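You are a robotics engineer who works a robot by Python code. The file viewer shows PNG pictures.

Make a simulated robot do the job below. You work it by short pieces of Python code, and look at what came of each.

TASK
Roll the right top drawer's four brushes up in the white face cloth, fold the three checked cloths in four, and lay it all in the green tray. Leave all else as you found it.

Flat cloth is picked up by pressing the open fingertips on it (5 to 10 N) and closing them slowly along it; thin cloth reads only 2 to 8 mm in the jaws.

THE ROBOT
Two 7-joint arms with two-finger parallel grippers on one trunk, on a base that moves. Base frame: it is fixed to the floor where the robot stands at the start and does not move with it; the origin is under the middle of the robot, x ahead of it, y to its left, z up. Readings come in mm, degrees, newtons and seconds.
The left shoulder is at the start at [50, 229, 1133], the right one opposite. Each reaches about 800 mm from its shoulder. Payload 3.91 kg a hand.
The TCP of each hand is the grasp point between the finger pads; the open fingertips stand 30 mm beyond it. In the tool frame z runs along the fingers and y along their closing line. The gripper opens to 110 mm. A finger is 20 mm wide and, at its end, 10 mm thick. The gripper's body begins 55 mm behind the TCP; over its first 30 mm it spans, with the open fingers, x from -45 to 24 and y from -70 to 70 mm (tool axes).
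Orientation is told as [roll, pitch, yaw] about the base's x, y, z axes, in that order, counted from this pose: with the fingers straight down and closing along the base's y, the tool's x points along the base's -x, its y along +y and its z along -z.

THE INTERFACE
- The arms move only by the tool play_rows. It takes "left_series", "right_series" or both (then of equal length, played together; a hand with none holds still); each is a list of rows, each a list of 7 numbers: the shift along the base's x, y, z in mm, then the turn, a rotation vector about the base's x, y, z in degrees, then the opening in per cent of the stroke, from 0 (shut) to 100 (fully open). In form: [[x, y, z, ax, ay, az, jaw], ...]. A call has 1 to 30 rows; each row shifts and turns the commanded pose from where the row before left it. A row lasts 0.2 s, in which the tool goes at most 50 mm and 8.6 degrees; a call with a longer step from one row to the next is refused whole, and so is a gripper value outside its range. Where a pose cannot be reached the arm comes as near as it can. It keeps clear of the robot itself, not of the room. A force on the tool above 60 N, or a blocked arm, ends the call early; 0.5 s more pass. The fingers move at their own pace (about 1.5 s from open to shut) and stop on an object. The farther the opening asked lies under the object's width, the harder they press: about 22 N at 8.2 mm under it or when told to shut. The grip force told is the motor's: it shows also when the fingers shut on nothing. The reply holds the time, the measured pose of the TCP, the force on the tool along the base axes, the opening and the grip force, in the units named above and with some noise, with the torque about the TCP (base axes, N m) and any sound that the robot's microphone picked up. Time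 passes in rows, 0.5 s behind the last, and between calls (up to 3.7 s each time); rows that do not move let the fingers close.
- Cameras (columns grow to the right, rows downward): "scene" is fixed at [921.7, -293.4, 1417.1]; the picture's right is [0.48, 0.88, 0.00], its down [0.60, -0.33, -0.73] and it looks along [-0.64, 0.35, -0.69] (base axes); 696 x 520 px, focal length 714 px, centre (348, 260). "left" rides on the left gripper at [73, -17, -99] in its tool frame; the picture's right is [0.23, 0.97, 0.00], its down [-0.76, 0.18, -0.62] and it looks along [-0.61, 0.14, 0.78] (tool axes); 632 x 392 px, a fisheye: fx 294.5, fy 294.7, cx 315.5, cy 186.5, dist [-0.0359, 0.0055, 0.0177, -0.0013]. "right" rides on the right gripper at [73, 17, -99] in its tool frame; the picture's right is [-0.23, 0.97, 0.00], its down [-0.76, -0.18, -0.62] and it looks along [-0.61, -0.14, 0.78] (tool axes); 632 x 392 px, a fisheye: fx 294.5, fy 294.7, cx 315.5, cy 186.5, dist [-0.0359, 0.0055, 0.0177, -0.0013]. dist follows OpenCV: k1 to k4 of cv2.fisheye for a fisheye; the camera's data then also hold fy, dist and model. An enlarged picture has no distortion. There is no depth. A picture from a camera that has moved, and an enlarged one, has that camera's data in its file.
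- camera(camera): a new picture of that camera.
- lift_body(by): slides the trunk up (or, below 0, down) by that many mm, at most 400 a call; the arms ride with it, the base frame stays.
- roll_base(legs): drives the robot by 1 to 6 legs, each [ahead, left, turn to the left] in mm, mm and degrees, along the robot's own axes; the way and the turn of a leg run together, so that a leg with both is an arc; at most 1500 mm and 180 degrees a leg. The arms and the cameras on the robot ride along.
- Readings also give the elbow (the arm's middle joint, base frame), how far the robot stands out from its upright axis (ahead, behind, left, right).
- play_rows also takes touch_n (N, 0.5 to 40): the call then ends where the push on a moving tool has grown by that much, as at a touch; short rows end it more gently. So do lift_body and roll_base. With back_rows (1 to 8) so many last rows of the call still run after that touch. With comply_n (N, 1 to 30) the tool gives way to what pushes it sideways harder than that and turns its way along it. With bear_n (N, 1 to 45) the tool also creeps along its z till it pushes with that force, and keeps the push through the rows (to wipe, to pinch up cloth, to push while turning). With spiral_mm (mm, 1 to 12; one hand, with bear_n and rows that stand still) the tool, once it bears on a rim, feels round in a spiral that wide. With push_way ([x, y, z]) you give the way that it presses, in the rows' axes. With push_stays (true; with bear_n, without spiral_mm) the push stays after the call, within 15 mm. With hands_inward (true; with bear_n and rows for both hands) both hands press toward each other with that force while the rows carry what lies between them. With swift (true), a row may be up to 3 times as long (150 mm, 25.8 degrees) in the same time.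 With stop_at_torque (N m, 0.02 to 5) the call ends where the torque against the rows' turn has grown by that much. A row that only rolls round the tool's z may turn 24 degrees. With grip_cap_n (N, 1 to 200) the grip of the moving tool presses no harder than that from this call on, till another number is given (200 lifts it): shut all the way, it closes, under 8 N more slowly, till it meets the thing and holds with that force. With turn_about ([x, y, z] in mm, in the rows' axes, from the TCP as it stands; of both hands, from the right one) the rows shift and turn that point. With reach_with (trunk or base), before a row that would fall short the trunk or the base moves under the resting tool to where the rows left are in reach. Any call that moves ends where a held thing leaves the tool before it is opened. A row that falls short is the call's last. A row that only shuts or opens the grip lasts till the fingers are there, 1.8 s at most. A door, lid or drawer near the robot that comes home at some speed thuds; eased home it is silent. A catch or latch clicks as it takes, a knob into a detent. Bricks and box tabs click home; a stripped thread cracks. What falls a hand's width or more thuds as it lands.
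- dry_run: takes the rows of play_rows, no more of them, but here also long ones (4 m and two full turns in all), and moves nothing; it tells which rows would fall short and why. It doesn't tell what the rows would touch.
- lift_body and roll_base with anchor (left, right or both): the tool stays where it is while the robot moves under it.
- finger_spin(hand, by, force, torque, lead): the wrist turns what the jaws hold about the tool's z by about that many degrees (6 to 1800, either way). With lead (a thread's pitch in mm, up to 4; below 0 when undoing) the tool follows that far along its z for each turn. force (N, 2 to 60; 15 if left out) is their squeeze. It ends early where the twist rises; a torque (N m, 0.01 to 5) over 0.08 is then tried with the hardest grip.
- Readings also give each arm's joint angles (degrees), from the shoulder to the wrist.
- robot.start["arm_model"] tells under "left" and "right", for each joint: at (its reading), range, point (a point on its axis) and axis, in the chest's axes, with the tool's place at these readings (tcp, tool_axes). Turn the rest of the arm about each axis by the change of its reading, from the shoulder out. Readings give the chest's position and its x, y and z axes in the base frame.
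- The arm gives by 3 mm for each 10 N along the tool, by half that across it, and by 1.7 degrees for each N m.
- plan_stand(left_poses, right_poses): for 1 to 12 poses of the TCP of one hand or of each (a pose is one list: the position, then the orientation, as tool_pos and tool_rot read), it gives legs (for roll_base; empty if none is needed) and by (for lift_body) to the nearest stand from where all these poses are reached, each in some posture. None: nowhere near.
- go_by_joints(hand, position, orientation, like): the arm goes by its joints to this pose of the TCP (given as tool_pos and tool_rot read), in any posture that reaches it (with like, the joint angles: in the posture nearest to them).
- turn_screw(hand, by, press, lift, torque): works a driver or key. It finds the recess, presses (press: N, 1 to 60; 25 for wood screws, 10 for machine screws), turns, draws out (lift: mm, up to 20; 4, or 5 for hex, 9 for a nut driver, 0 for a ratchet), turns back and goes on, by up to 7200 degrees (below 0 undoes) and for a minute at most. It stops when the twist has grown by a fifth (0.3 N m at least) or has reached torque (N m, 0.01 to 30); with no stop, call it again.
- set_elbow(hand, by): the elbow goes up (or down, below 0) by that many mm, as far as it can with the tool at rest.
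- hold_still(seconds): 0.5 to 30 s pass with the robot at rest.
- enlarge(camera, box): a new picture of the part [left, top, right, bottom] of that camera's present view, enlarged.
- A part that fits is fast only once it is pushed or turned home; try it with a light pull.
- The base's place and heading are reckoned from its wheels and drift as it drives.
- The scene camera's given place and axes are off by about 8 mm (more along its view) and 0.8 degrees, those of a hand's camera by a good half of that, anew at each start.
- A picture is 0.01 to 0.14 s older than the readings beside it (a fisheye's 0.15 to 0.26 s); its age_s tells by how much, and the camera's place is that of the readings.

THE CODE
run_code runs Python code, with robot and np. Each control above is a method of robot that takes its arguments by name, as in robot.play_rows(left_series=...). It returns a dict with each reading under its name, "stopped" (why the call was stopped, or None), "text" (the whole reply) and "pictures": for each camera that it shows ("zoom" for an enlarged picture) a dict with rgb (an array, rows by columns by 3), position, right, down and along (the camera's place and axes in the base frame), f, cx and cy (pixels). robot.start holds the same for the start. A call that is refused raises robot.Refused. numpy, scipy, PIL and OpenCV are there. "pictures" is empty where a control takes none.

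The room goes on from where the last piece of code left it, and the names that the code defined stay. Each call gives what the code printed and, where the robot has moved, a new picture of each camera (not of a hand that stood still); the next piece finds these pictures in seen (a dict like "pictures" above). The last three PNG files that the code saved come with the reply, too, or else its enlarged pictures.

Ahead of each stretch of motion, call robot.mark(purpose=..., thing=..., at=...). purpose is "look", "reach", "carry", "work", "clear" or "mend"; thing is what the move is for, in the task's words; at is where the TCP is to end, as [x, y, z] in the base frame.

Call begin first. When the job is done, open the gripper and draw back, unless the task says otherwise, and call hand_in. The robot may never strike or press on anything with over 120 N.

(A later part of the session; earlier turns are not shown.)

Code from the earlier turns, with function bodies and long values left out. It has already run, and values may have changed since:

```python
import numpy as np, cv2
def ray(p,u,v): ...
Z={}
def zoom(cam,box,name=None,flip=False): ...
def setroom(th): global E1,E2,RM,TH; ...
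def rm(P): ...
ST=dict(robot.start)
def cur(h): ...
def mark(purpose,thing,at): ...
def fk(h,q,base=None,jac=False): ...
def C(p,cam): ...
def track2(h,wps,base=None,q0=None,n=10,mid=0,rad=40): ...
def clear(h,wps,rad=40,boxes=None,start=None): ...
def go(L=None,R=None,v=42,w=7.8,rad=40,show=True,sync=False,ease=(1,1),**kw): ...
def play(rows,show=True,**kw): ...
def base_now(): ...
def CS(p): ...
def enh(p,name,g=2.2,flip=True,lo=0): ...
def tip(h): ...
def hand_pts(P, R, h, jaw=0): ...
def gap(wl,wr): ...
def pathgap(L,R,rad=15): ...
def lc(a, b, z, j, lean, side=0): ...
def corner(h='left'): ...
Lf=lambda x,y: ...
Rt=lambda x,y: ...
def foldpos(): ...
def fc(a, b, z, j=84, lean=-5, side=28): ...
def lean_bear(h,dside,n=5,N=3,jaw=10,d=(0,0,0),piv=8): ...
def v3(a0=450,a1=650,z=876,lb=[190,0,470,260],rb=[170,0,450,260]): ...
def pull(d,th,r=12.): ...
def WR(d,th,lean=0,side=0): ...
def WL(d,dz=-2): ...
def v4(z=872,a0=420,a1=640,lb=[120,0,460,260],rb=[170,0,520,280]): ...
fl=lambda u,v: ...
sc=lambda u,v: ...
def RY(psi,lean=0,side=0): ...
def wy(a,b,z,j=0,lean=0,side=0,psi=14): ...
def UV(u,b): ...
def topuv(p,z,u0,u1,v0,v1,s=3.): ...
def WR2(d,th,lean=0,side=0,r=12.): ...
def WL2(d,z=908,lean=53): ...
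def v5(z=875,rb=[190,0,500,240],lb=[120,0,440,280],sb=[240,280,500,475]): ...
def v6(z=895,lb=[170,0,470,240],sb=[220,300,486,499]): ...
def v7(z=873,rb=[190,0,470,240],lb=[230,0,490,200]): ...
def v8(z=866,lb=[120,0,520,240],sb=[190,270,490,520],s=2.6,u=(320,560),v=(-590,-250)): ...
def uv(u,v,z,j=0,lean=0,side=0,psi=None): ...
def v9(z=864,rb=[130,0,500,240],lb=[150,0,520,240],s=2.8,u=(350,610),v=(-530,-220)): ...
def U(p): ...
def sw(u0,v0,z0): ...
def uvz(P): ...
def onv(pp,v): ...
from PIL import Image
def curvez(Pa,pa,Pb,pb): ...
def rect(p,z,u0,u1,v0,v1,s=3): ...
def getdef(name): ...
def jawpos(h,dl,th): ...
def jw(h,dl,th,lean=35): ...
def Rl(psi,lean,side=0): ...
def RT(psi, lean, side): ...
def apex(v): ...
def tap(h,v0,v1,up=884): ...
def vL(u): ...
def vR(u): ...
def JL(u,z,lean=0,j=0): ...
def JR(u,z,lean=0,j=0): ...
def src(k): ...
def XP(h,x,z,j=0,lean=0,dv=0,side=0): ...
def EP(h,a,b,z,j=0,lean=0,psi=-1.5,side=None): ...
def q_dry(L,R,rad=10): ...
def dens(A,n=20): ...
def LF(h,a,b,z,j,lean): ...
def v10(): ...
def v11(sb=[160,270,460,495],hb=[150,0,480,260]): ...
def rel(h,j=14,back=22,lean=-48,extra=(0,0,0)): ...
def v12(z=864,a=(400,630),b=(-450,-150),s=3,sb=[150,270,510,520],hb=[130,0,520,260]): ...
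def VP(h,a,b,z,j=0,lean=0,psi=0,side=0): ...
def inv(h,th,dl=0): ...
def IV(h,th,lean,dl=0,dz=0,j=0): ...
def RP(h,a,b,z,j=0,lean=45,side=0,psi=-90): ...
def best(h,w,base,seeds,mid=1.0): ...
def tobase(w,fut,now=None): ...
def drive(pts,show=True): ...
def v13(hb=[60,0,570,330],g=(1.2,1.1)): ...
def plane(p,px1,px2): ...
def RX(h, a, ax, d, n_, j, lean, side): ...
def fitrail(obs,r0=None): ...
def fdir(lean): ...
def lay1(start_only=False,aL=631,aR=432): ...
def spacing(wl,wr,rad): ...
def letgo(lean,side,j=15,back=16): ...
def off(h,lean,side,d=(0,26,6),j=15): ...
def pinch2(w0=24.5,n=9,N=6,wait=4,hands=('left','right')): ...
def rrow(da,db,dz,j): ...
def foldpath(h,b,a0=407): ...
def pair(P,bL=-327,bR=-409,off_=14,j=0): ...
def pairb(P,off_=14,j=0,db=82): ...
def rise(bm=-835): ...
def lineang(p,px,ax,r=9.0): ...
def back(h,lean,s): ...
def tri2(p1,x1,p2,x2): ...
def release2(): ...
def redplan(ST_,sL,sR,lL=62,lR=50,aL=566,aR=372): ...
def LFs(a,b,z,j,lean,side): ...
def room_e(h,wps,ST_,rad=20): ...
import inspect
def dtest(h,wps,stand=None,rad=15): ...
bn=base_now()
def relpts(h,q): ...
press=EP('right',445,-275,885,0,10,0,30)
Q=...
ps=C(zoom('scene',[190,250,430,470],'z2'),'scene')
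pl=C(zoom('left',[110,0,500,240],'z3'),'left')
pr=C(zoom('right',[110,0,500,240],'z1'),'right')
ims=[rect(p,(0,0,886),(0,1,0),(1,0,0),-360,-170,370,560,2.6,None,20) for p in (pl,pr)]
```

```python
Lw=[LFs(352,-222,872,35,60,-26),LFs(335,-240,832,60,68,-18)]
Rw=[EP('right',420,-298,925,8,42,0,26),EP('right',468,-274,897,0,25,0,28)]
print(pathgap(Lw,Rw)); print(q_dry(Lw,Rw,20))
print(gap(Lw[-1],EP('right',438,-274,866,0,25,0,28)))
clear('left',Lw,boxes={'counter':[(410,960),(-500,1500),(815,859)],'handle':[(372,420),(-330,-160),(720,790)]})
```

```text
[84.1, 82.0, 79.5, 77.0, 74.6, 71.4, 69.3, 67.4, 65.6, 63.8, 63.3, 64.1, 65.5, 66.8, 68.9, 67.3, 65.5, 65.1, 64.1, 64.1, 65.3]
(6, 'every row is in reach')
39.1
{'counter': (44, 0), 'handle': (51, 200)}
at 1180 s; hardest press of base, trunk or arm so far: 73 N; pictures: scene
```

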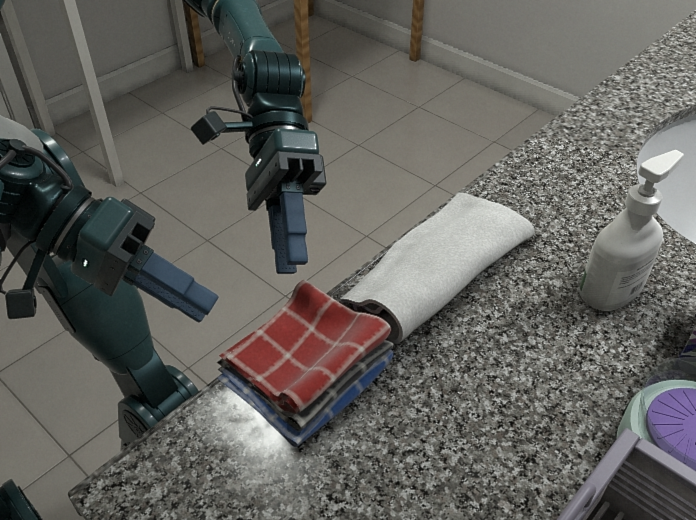

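```python
mark('reach','three folded checked cloths',(468,-274,870))
go(L=Lw,R=Rw,v=32,rad=20)
r=play({'right_series':[rrow(0,0,-5,0)]*7},touch_n=2.5)
print(tip('right'),tip('left'))
zoom('scene',[190,250,430,470],'z2'); v13()
```

```text
t=1182.0
 left: [ 319.5 -230.6  871. ] z[ 0.88 -0.31 -0.36] y[-0.38 -0.   -0.93] F[-1.3 -0.1  0.9] w=60.2 g=0.1 q=[-41, 16, -4, 132, -154, 21, -100] elb=[-140. -107.  963.]
 right: [ 456.8 -287.9  920.9] z[ 0.37  0.47 -0.8 ] y[-0.91 -0.   -0.42] F[ 0.6 -0.2 -0.1] w=0.0 g=16.8 q=[84, 6, -106, 91, 55, -46, 6] elb=[ 352. -663. 1161.]
 chest [  -7. -420. 1200.] hd 0.3
t=1183.9 STOP: stopped in row 7 (right hand): the force on the tool changed by as much as was asked; the commanded pose now lies on the row's line, as far along as the tool got
 left: [ 319.4 -230.7  870.8] z[ 0.88 -0.31 -0.36] y[-0.38 -0.   -0.93] F[-1.3 -0.1  1. ] w=60.2 g=0.1 q=[-41, 16, -4, 132, -154, 21, -100] elb=[-140. -107.  962.]
 right: [ 456.3 -287.5  894.9] z[ 0.37  0.47 -0.8 ] y[-0.91 -0.   -0.42] F[ 0.8 -0.8  1.6] w=0.0 g=16.9 q=[81, 6, -108, 89, 52, -44, 7] elb=[ 350. -658. 1147.]
 chest [  -8. -421. 1200.] hd 0.3
[ 467.5 -273.4  870.9] [ 345.8 -240.   860.1]
[ 345.8 -240.   860.1] [ 467.5 -273.4  870.9]
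at 1184 s; hardest press of base, trunk or arm so far: 73 N; pictures: scene, right, left, z2.png, z1.png, z3.png
```

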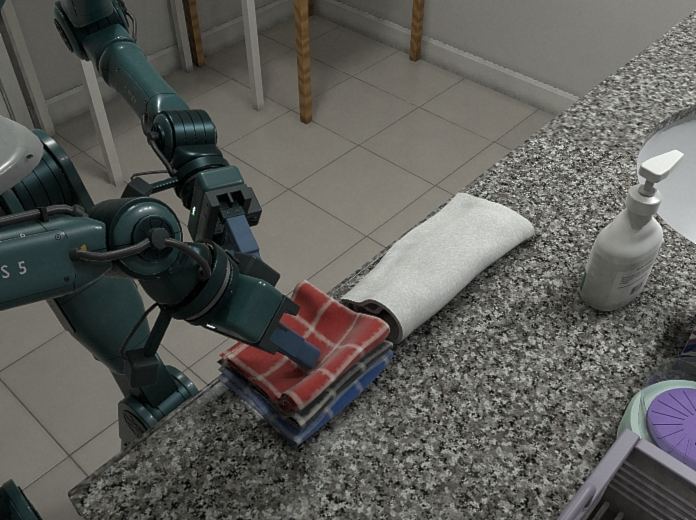

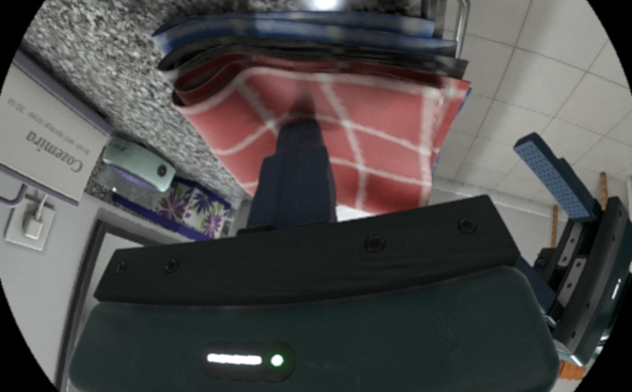

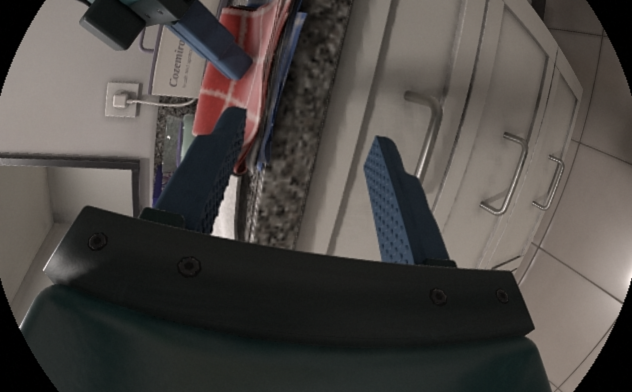

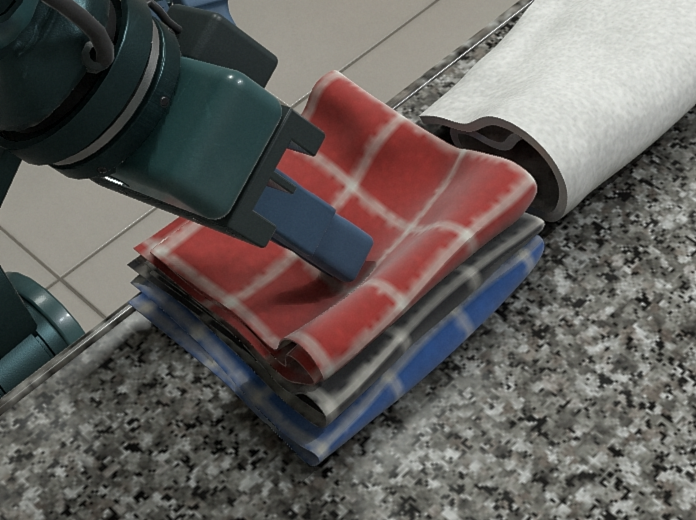

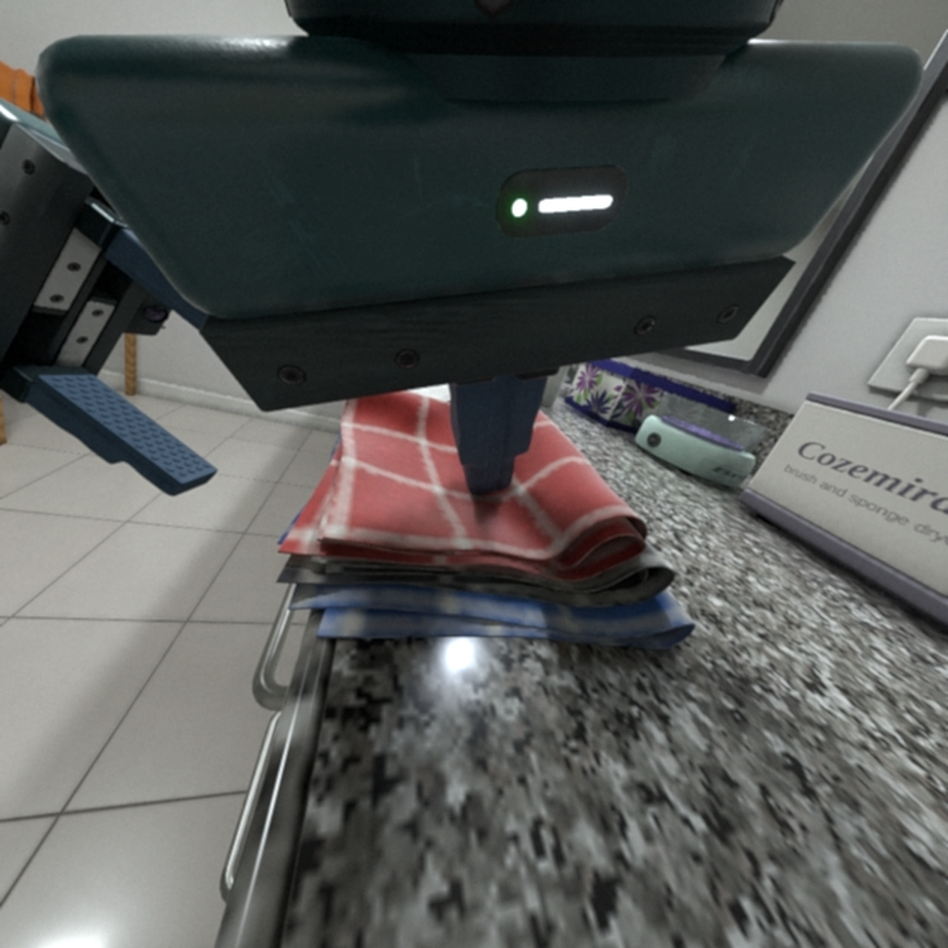

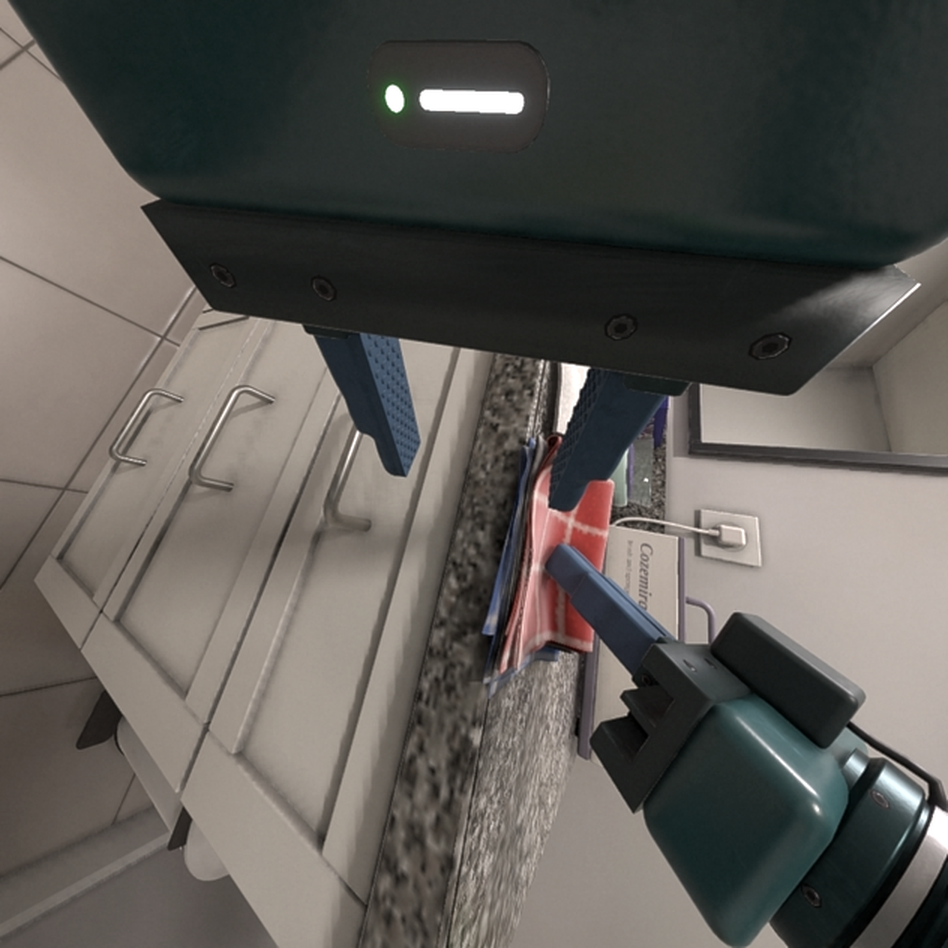

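```python
mark('work','three folded checked cloths',(427,-288,893))
rows=[rrow(0,0,0,0)]*2+[rrow(-d,0,0,0) for d in (2,4,5,5,5,4,3,2)]
r=play({'right_series':rows},bear_n=4,push_way=[0,0,-1])
print(tip('right'),tip('left'))
zoom('scene',[190,250,430,470],'z2'); v13()
```

```text
t=1186.3
 left: [ 319.4 -230.7  870.8] z[ 0.88 -0.31 -0.36] y[-0.38 -0.   -0.93] F[-1.2 -0.1  1. ] w=60.2 g=0.0 q=[-41, 16, -4, 132, -154, 21, -100] elb=[-140. -107.  962.]
 right: [ 427.4 -288.2  894.4] z[ 0.37  0.47 -0.8 ] y[-0.91 -0.   -0.42] F[ 1.7 -0.4  3.2] w=0.0 g=17.0 q=[80, 6, -108, 95, 46, -48, 12] elb=[ 349. -662. 1140.]
 chest [  -8. -420. 1200.] hd 0.3
[ 438.6 -274.1  870.4] [ 345.8 -240.   860.1]
[ 345.8 -240.   860.1] [ 438.6 -274.1  870.4]
at 1186 s; hardest press of base, trunk or arm so far: 73 N; pictures: scene, right, z2.png, z1.png, z3.png
```

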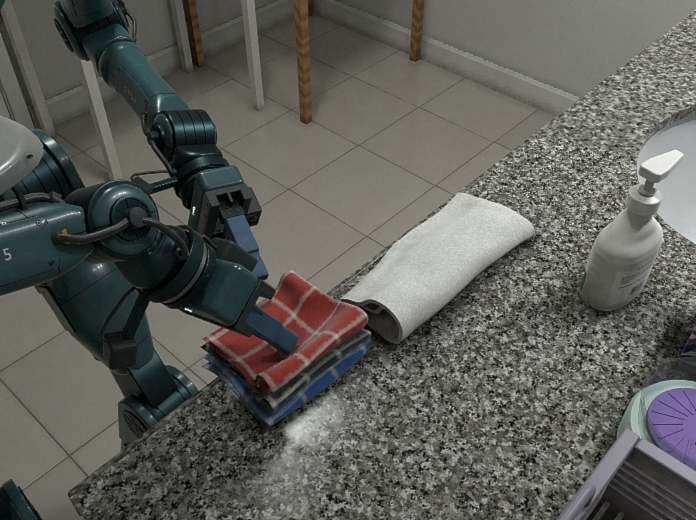

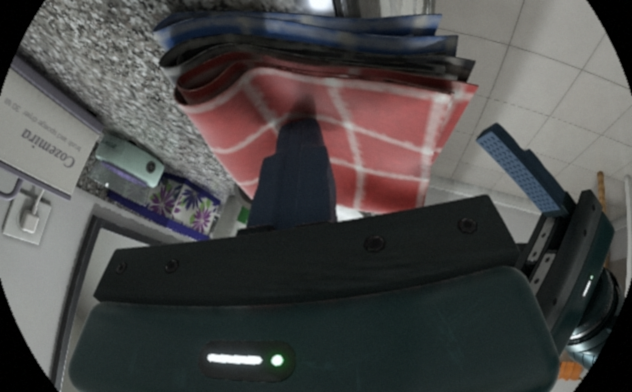

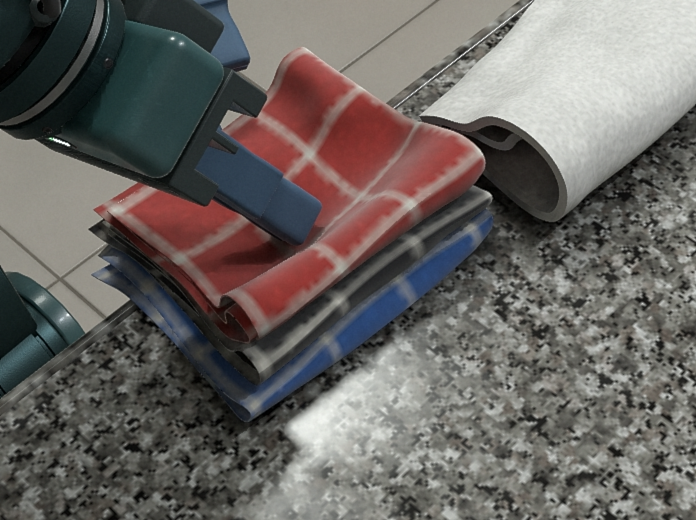

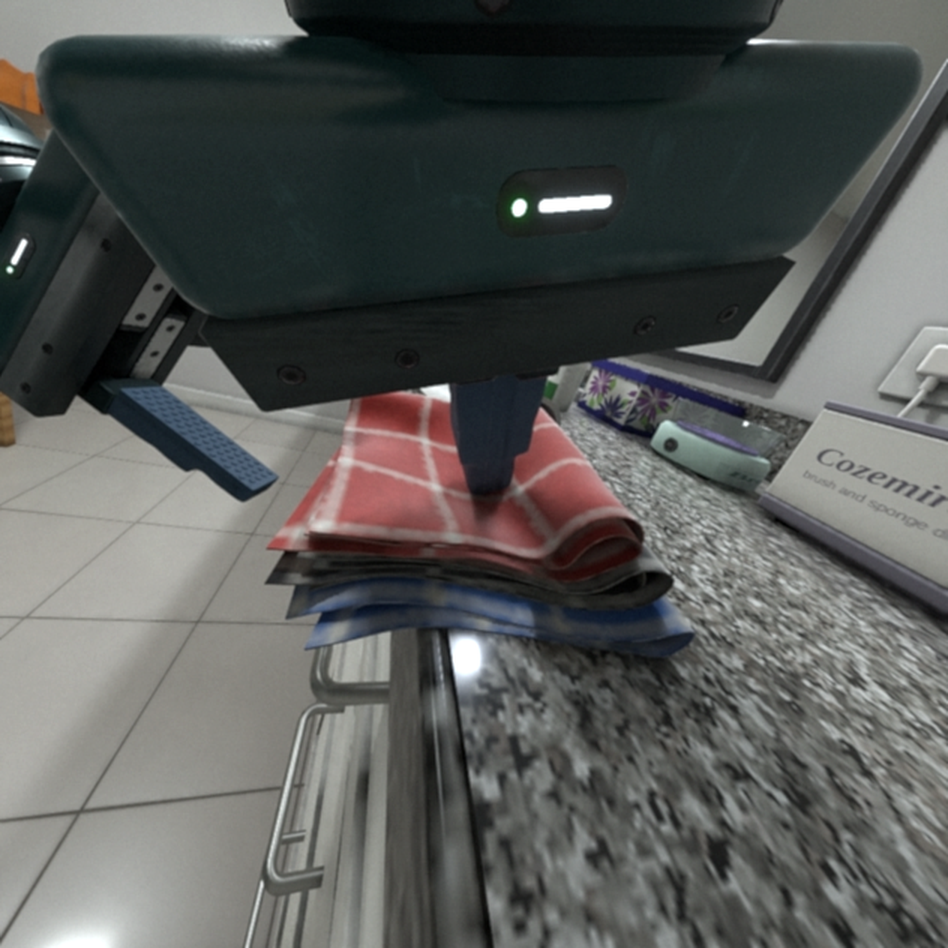

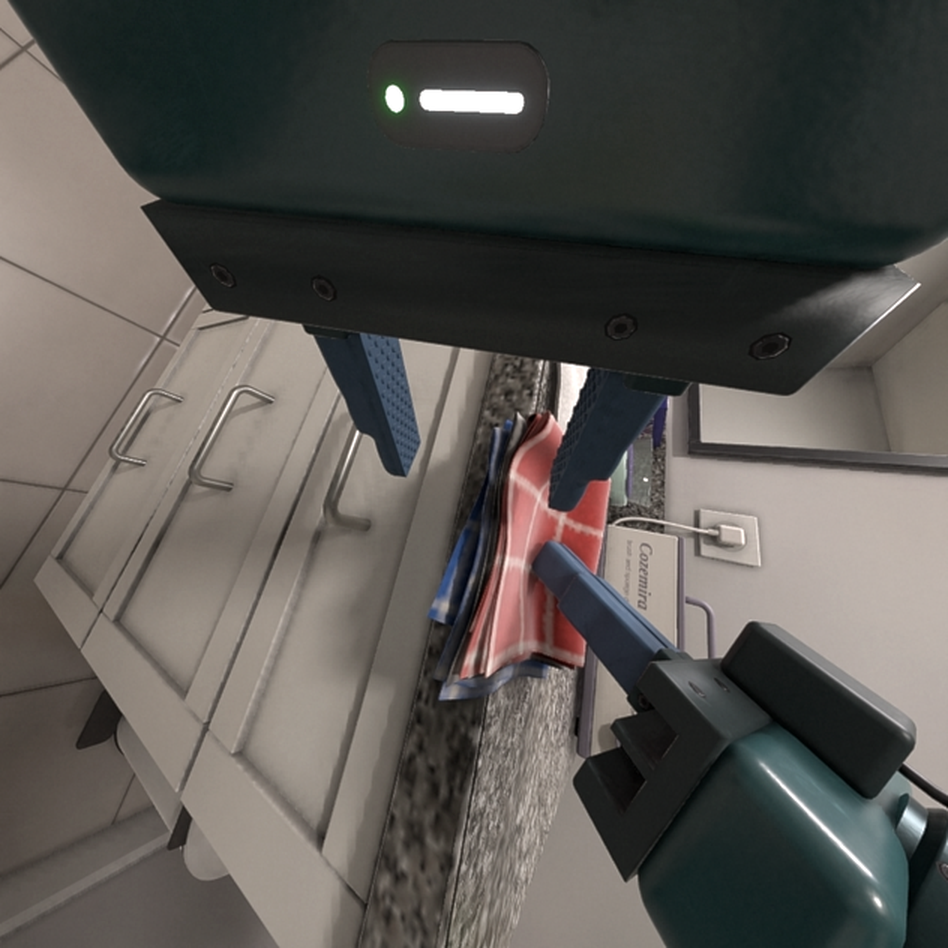

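```python
pl=C(Z['z3'],'left'); pr=C(Z['z1'],'right')
def atA(p,x,a):
    c,d=ray(p,*fl(*x)); c=rm(c); d=RM.T@d; return (c+d*(a-c[0])/d[0]).round()
for x in [(430,620),(460,520),(490,435),(440,698),(453,678),(545,415)]:
    print(x,[atA(pl,x,a) for a in (355,365,375,385)])
print(tri2(pl,(440,698),pr,(306,648)),tri2(pl,(453,678),pr,(267,549)))
Lw=[LFs(368,-262,824,64,68,-18),LFs(396,-272,826,64,68,-18)]
Rw=[EP('right',438,-280,890,0,25,0,28),EP('right',425,-325,935,0,30,0,28),EP('right',400,-385,935,0,40,0,28)]
print(pathgap(Lw,Rw)); print(q_dry(Lw,Rw,20))
Q,E=track2('right',Rw,rad=20); print(Q[-1].round(),relpts('right',Q[-1]))
```

```text
(430, 620) [array([ 355., -302.,  846.]), array([ 365., -304.,  841.]), array([ 375., -307.,  835.]), array([ 385., -310.,  829.])]
(460, 520) [array([ 355., -260.,  850.]), array([ 365., -259.,  844.]), array([ 375., -259.,  839.]), array([ 385., -258.,  833.])]
(490, 435) [array([ 355., -217.,  856.]), array([ 365., -214.,  851.]), array([ 375., -210.,  846.]), array([ 385., -206.,  841.])]
(440, 698) [array([ 355., -324.,  858.]), array([ 365., -329.,  853.]), array([ 375., -333.,  849.]), array([ 385., -338.,  844.])]
(453, 678) [array([ 355., -317.,  862.]), array([ 365., -321.,  857.]), array([ 375., -324.,  853.]), array([ 385., -328.,  848.])]
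(545, 415) [array([ 355., -206.,  882.]), array([ 365., -201.,  879.]), array([ 375., -197.,  876.]), array([ 385., -192.,  873.])]
(array([ 381., -337.,  844.]), [1.5, 1.5]) (array([ 363., -320.,  858.]), [0.3, 0.3])
[41.7, 41.7, 42.2, 43.4, 45.2, 43.0, 40.2, 38.7, 35.9, 33.5, 34.0, 38.2, 44.2, 50.6, 57.2, 60.2, 56.0, 54.1, 54.5, 57.3, 62.1]
Traceback (most recent call last):
  File "code575", line 9, in <module>
    print(pathgap(Lw,Rw)); print(q_dry(Lw,Rw,20))
                                 ~~~~~^^^^^^^^^^
  File "code424", line 3, in q_dry
    rows=plan(L,R,42,7.8,rad,(1,1),True)
  File "code11", line 59, in plan
    c=np.r_[0,np.cumsum(np.maximum(np.diff(Cs['left']),np.diff(Cs['right'])))]; Cs={h:c for h in Cs}
                        ~~~~~~~~~~^^^^^^^^^^^^^^^^^^^^^^^^^^^^^^^^^^^^^^^^^^
ValueError: operands could not be broadcast together with shapes (200,) (300,)
at 1186 s; hardest press of base, trunk or arm so far: 73 N; pictures: none, as the robot has not moved
```

```python
Lw=[LFs(345,-250,826,66,70,-18),LFs(368,-266,821,68,70,-18),LFs(395,-272,822,68,70,-18)]
Rw=[EP('right',438,-280,890,0,25,0,28),EP('right',425,-325,935,0,30,0,28),EP('right',400,-385,935,0,40,0,28)]
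print(pathgap(Lw,Rw)); print(q_dry(Lw,Rw,20))
Q,E=track2('right',Rw,rad=20); print(Q[-1].round(),relpts('right',Q[-1]))
clear('left',Lw,boxes={'counter':[(410,960),(-500,1500),(815,859)],'handle':[(372,420),(-330,-160),(720,790)]})
```

```text
[41.7, 42.4, 43.4, 44.7, 46.2, 48.0, 50.1, 49.1, 49.3, 46.4, 45.2, 46.0, 48.9, 52.9, 57.8, 63.3, 65.4, 61.7, 60.4, 61.6, 65.2]
(6, 'every row is in reach')
[  84.   27. -110.  128.   23.  -62.   23.] (array([ 334., -353., 1165.]), 486, array([ 283.,  -68., 1084.]), 426)
{'counter': (12, 300), 'handle': (23, 284)}
at 1186 s; hardest press of base, trunk or arm so far: 73 N; pictures: scene
```

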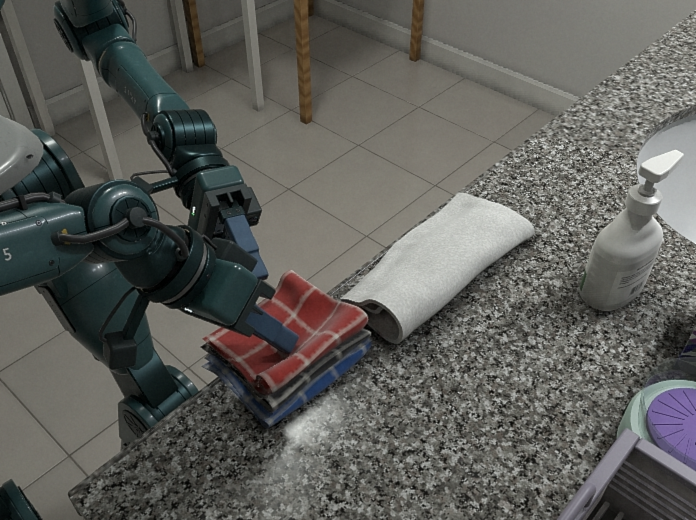

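```python
Rw=[EP('right',438,-280,892,0,25,0,28),EP('right',422,-330,920,0,32,0,28),EP('right',392,-385,902,0,42,0,28)]
print(min(pathgap(Lw,Rw)))
assert min(pathgap(Lw,Rw))>20
mark('reach','three folded checked cloths',Lw[-1][0])
go(L=Lw,R=Rw,v=20,rad=20,sync=True)
zoom('scene',[190,250,430,470],'z2'); v13()
```

```text
41.7
t=1189.2
 left: [ 379.7 -262.9  863.5] z[ 0.89 -0.31 -0.33] y[-0.34 -0.   -0.94] F[-1.4 -0.   0.9] w=66.3 g=0.1 q=[-29, 3, -5, 124, -151, 28, -114] elb=[ -89. -178.  919.]
 right: [ 374.1 -398.6  920.1] z[ 0.59  0.47 -0.66] y[-0.75 -0.   -0.66] F[ 0.6 -0.3 -0.3] w=0.0 g=17.0 q=[78, 26, -113, 126, 13, -63, 25] elb=[ 323. -768. 1135.]
 chest [  -7. -420. 1200.] hd 0.3
[ 406.5 -272.1  853.7] [ 391.7 -384.6  900.3]
at 1189 s; hardest press of base, trunk or arm so far: 73 N; pictures: scene, right, left, z2.png, z1.png, z3.png
```

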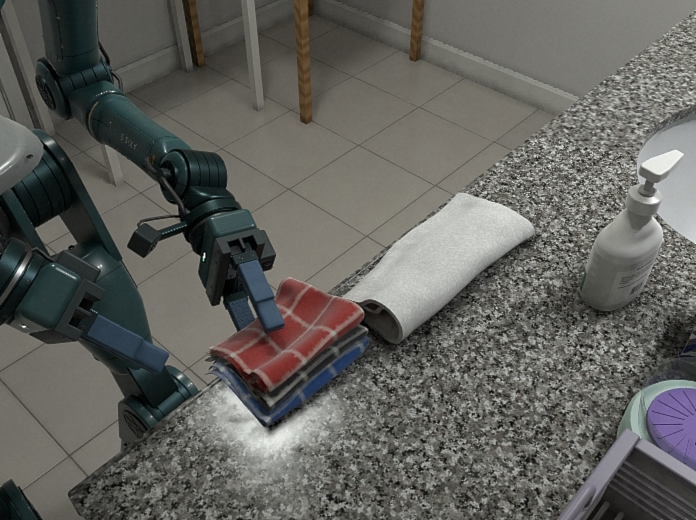

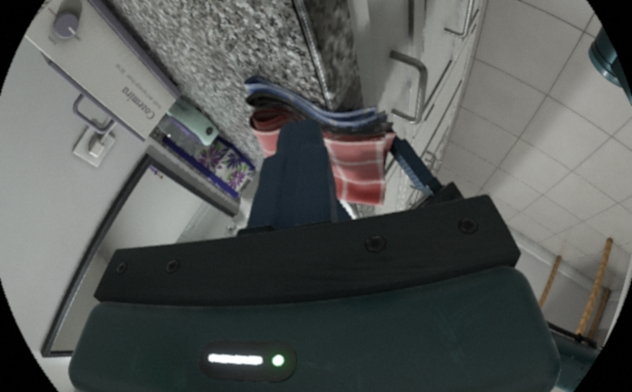

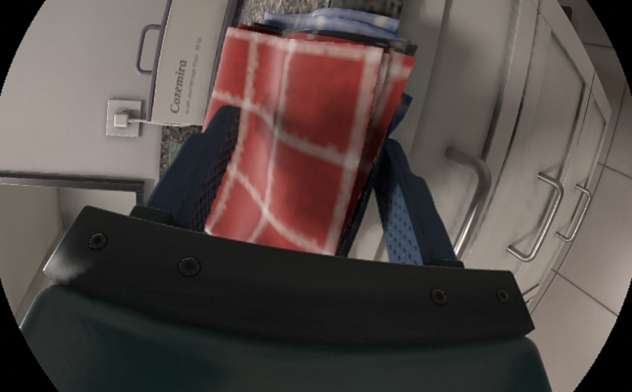

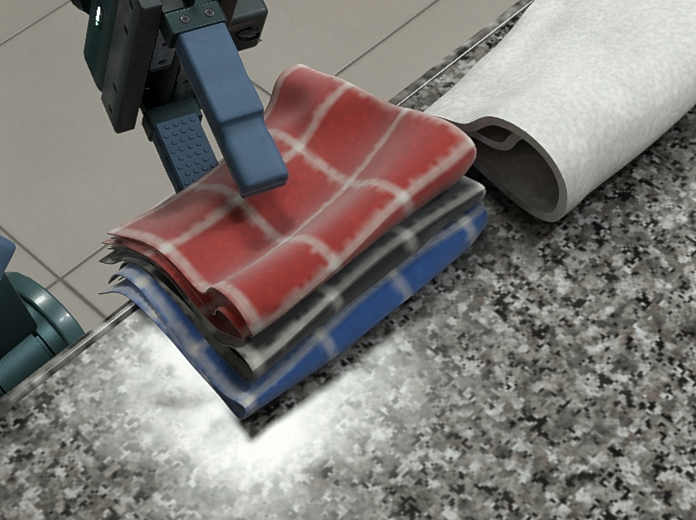

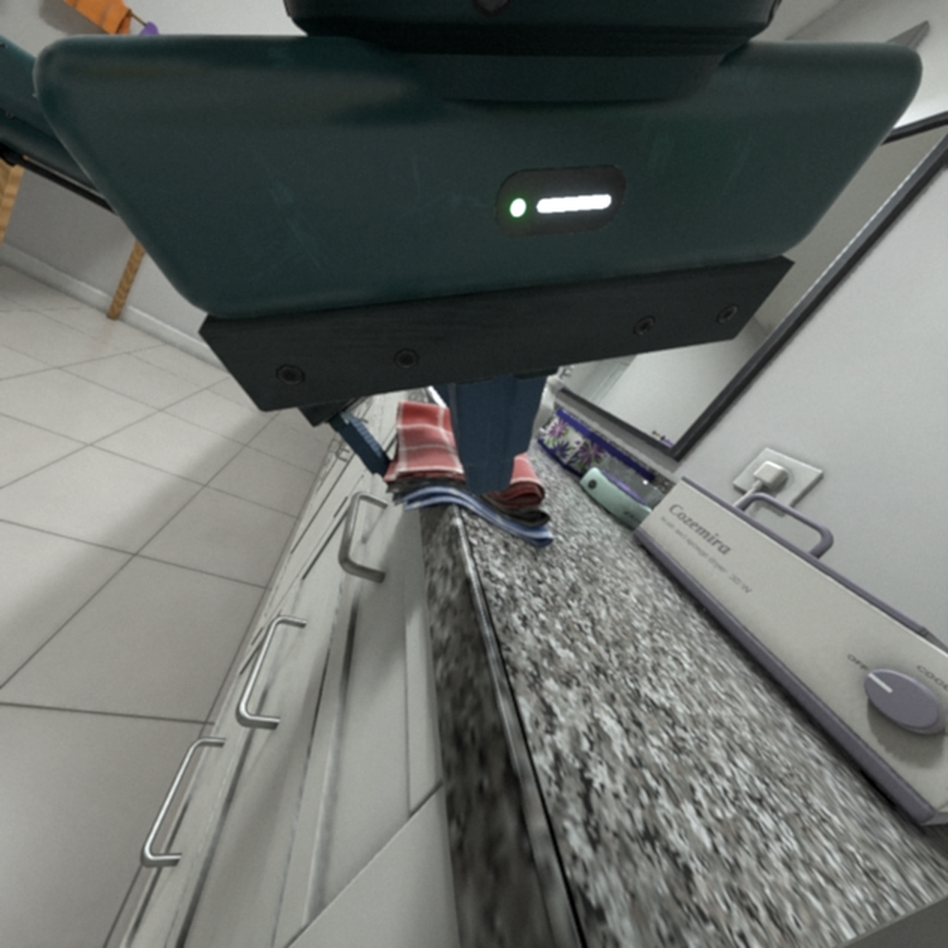

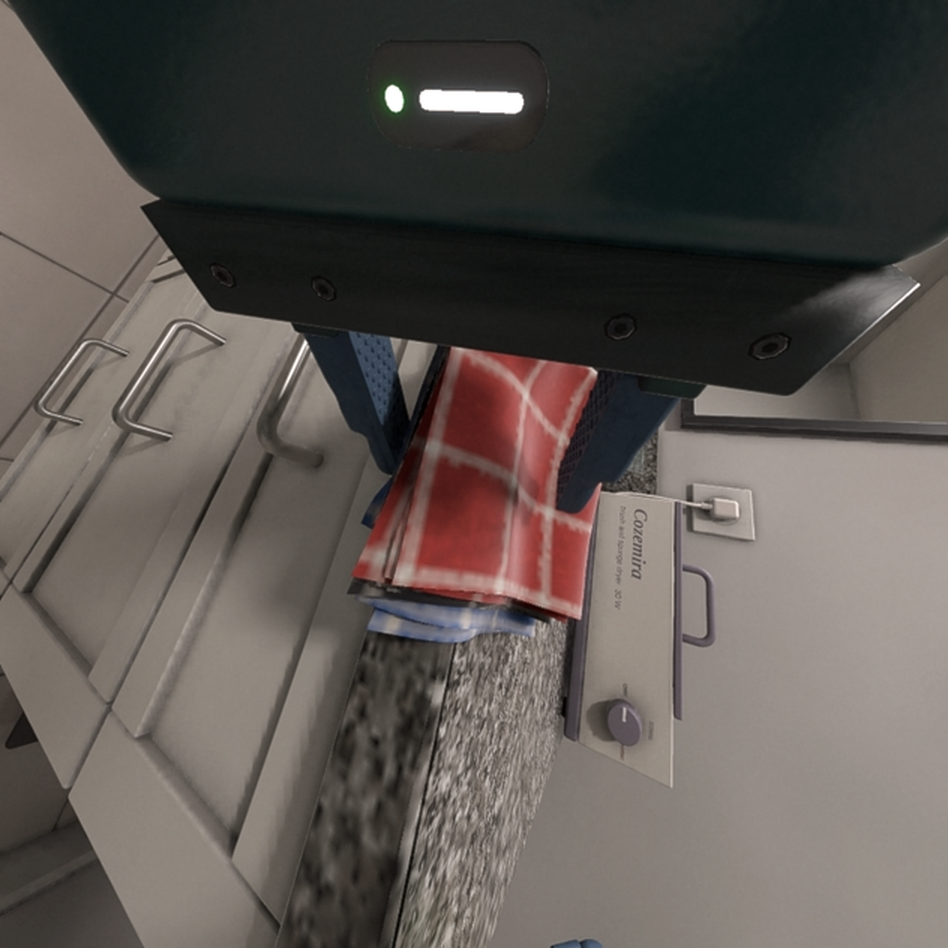

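```python
a=zoom('left',[340,70,450,180],'z3'); enh(a,'z3',2.2,True)
b=zoom('right',[345,90,435,180],'z1'); enh(b,'z1',2.0,True)
c=zoom('scene',[195,280,300,400],'z2')
pl=C(a,'left'); pr=C(b,'right')
```

```text
at 1189 s; hardest press of base, trunk or arm so far: 73 N; pictures: z3.png, z1.png, z2.png
```

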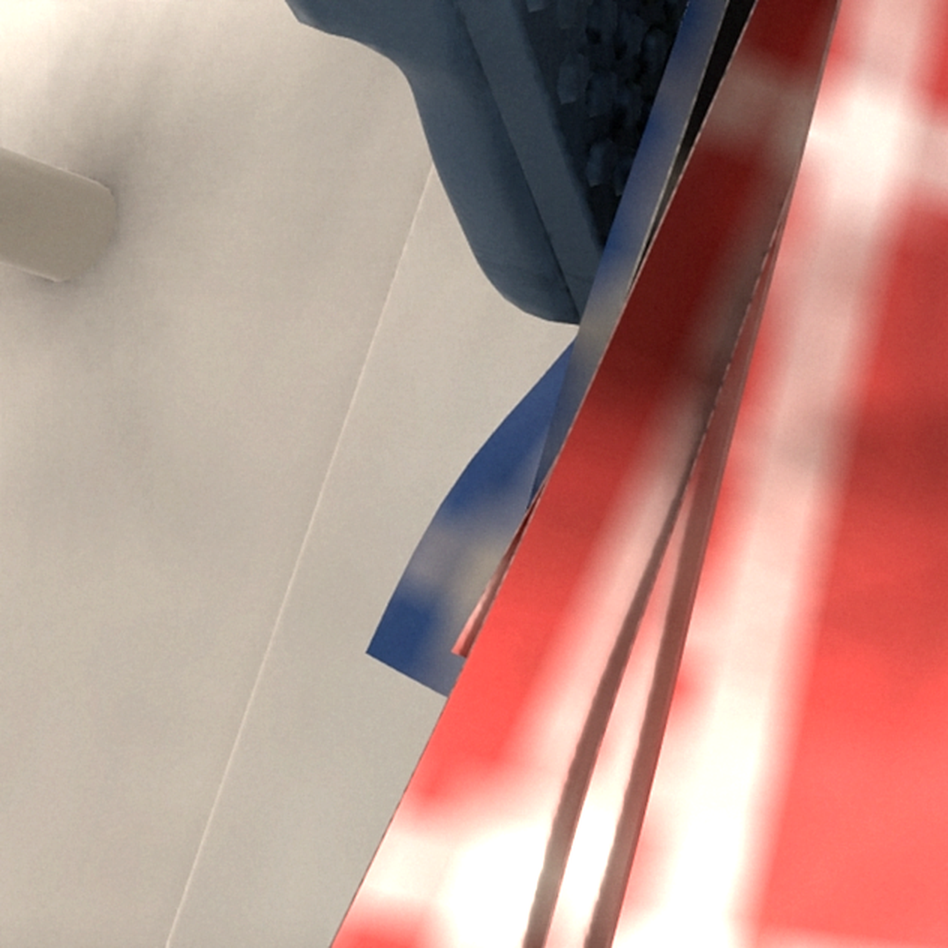

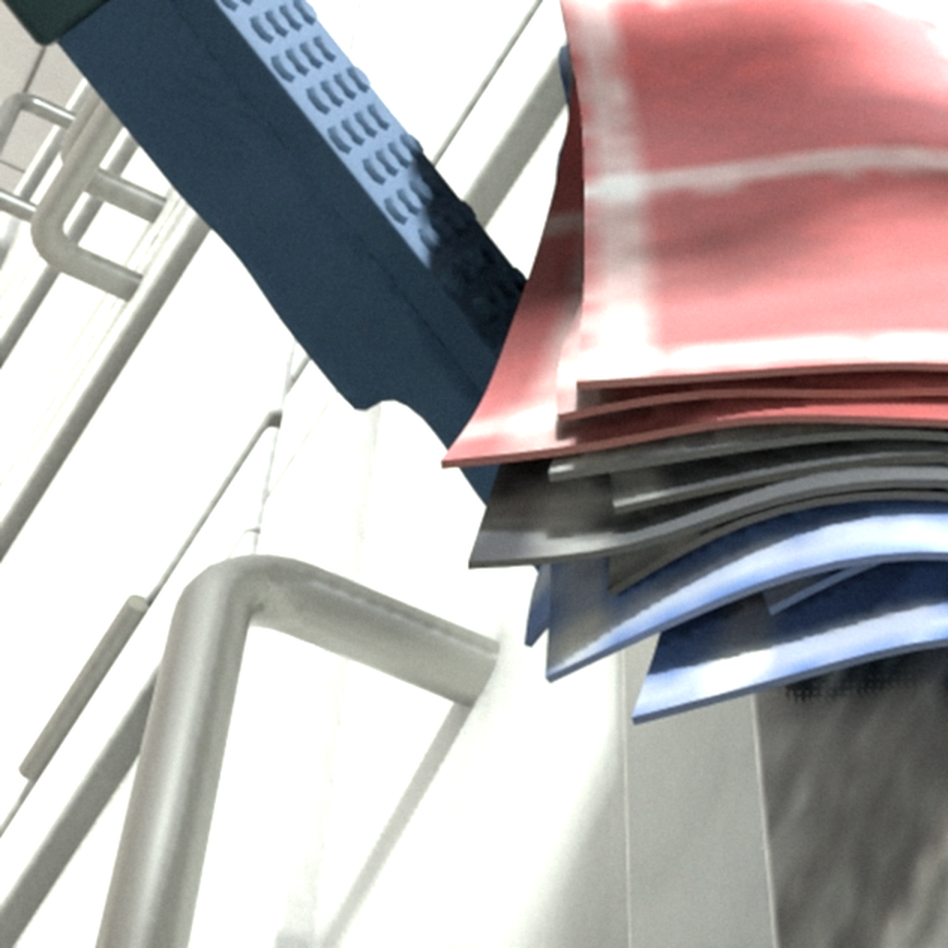

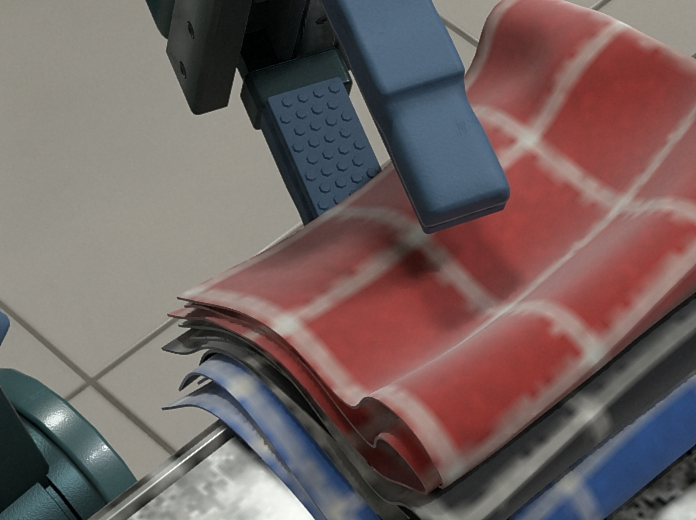

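```python
print('blue inner',tri2(pl,(367,653),pr,(528,645)))
def atB(p,x,b):
    c,d=ray(p,*fl(*x)); c=rm(c); d=RM.T@d; return (c+d*(b-c[1])/d[1]).round()
for n,x,b in [('lowest',(633,720),-344),('blue top',(549,680),-338),('black',(470,566),-332),('red',(443,463),-327),('blue in2',(770,612),-320),('inner',(528,645),-310)]: print(n,atB(pr,x,b))
for x,b in [((367,653),-303),((460,480),-291),((575,340),-282),((578,324),-282)]: print(x,atB(pl,x,b),atA(pl,x,380),atA(pl,x,395))
print(rm(pl['position']).round(),rm(pr['position']).round())
P,R=cur('left'); w=ST['left_grip_width']
for sx in(-10,10): print([rm(P+R@np.array([sx,y,30])).round() for y in (w/2,w/2+9,-w/2)])
```

```text
blue inner (array([ 389., -303.,  813.]), [0.6, 0.6])
lowest [ 385. -344.  839.]
blue top [ 380. -338.  835.]
black [ 372. -332.  837.]
red [ 367. -327.  841.]
blue in2 [ 399. -320.  837.]
inner [ 387. -310.  819.]
(367, 653) [ 393. -303.  809.] [ 380. -302.  821.] [ 395. -303.  807.]
(460, 480) [ 398. -291.  807.] [ 380. -292.  823.] [ 395. -291.  810.]
(575, 340) [ 388. -282.  822.] [ 380. -283.  828.] [ 395. -281.  816.]
(578, 324) [ 382. -282.  827.] [ 380. -282.  828.] [ 395. -280.  816.]
[ 281. -299.  912.] [ 319. -510.  949.]
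[array([ 398., -263.,  822.]), array([ 395., -263.,  813.]), array([ 421., -263.,  884.])]
[array([ 392., -282.,  824.]), array([ 389., -282.,  815.]), array([ 415., -282.,  886.])]
at 1189 s; hardest press of base, trunk or arm so far: 73 N; pictures: none, as the robot has not moved
```

```python
for lean in (78,82,86):
    Lw=[LFs(392,-272,812,76,(70+lean)/2,-18),LFs(395,-272,803,86,lean,-18)]
    Rw=[EP('right',425,-335,915,0,30,0,30),EP('right',447,-295,890,0,20,0,32)]
    print(lean,min(pathgap(Lw,Rw)),q_dry(Lw,Rw,15))
    Lw2=Lw+[LFs(397,-272,850,36,lean,-18),LFs(397,-272,862,6,lean,-18)]
    print('  ',dtest('left',Lw2),[gap(w,EP('right',447,-295,870,0,20,0,32)) for w in Lw2])
pr0=C(robot.camera(camera='right')['pictures']['right'],'right'); pl0=C(robot.camera(camera='left')['pictures']['left'],'left')
def triraw(p1,x1,p2,x2):
    A=np.zeros((3,3)); b_=np.zeros(3)
    for p,x in((p1,x1),(p2,x2)):
        c,d=ray(p,*x); c=rm(c); d=RM.T@d; d/=np.linalg.norm(d); M=np.eye(3)-np.outer(d,d); A+=M; b_+=M@c
    return np.linalg.solve(A,b_).round()
print('handle foot',triraw(pl0,(451,151),pr0,(393,53)))
```

```text
78 20.4 (5, 'every row is in reach')
   (8, 'every row is in reach', [-31, 9, -8, 122, -146, 13, -117], 13) [23.1, 23.7, 28.6, 34.2]
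82 25.2 (5, 'every row is in reach')
   (8, 'every row is in reach', [-31, 13, -11, 120, -144, 5, -118], 13) [24.7, 27.7, 31.0, 35.3]
86 29.6 (5, 'every row is in reach')
   (9, 'every row is in reach', [-30, 17, -14, 117, -144, -3, -118], 13) [26.6, 32.5, 33.5, 36.4]
handle foot [ 436. -273.  710.]
at 1189 s; hardest press of base, trunk or arm so far: 73 N; pictures: scene
```

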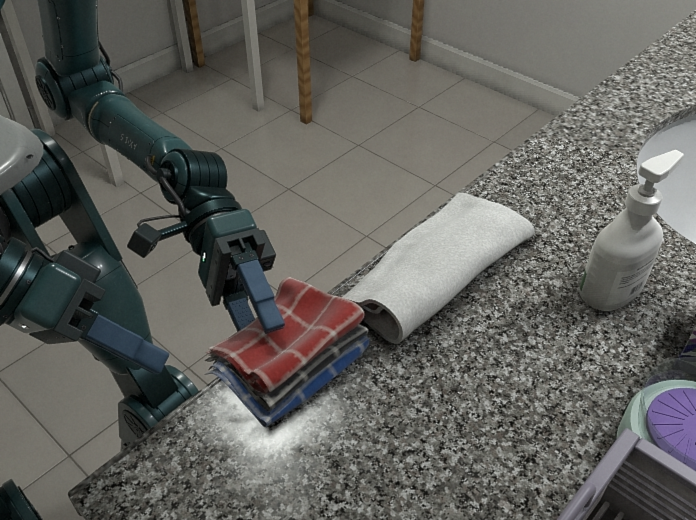

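```python
Lw=[LFs(387,-272,815,74,76,-18),LFs(388,-272,804,82,82,-18),LFs(393,-272,803,84,82,-18)]
Rw=[EP('right',418,-345,925,0,30,0,30),EP('right',441,-300,912,0,20,0,32),EP('right',441,-297,888,0,20,0,32)]
print(pathgap(Lw,Rw),gap(Lw[-1],EP('right',441,-297,870,0,20,0,32)))
assert min(pathgap(Lw,Rw))>20
mark('mend','three folded checked cloths',Lw[-1][0])
go(L=Lw,R=Rw,v=20,rad=12,sync=True)
r=play({'right_series':[rrow(0,0,-4,0)]*6},touch_n=3)
zoom('scene',[190,250,430,470],'z2'); v13()
```

```text
[54.6, 49.7, 47.8, 49.6, 54.7, 62.3, 61.5, 55.7, 49.8, 43.9, 38.7, 34.5, 31.7, 29.9, 29.0, 28.1, 27.1, 26.2, 25.8, 25.3, 25.0] 26.7
t=1191.5
 left: [ 370.5 -262.2  848.2] z[ 0.94 -0.31 -0.13] y[-0.14  0.   -0.99] F[-1.2 -0.2  1.1] w=82.5 g=0.0 q=[-30, 15, -13, 115, -140, 1, -121] elb=[ -89. -114.  929.]
 right: [ 432.1 -312.3  911.4] z[ 0.29  0.53 -0.8 ] y[-0.94  0.   -0.35] F[ 0.4 -0.4 -0.4] w=0.0 g=17.5 q=[84, 12, -108, 98, 55, -41, 8] elb=[ 349. -696. 1161.]
 chest [  -7. -420. 1200.] hd 0.3
t=1193.3 STOP: stopped in row 6 (right hand): the force on the tool changed by as much as was asked; the commanded pose now lies on the row's line, as far along as the tool got
 left: [ 370.3 -262.3  848.3] z[ 0.94 -0.31 -0.13] y[-0.14  0.   -0.99] F[-1.2 -0.2  1.2] w=82.5 g=0.1 q=[-30, 15, -13, 115, -140, 1, -121] elb=[ -89. -114.  929.]
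 right: [ 432.  -312.3  895.1] z[ 0.29  0.53 -0.8 ] y[-0.94  0.   -0.35] F[ 0.7 -0.5  2. ] w=0.0 g=17.2 q=[82, 12, -109, 96, 53, -40, 8] elb=[ 348. -693. 1149.]
 chest [  -8. -421. 1200.] hd 0.3
[ 398.5 -271.7  844.3] [ 440.9 -296.5  871.2]
at 1193 s; hardest press of base, trunk or arm so far: 73 N; pictures: scene, right, left, z2.png, z1.png, z3.png
```

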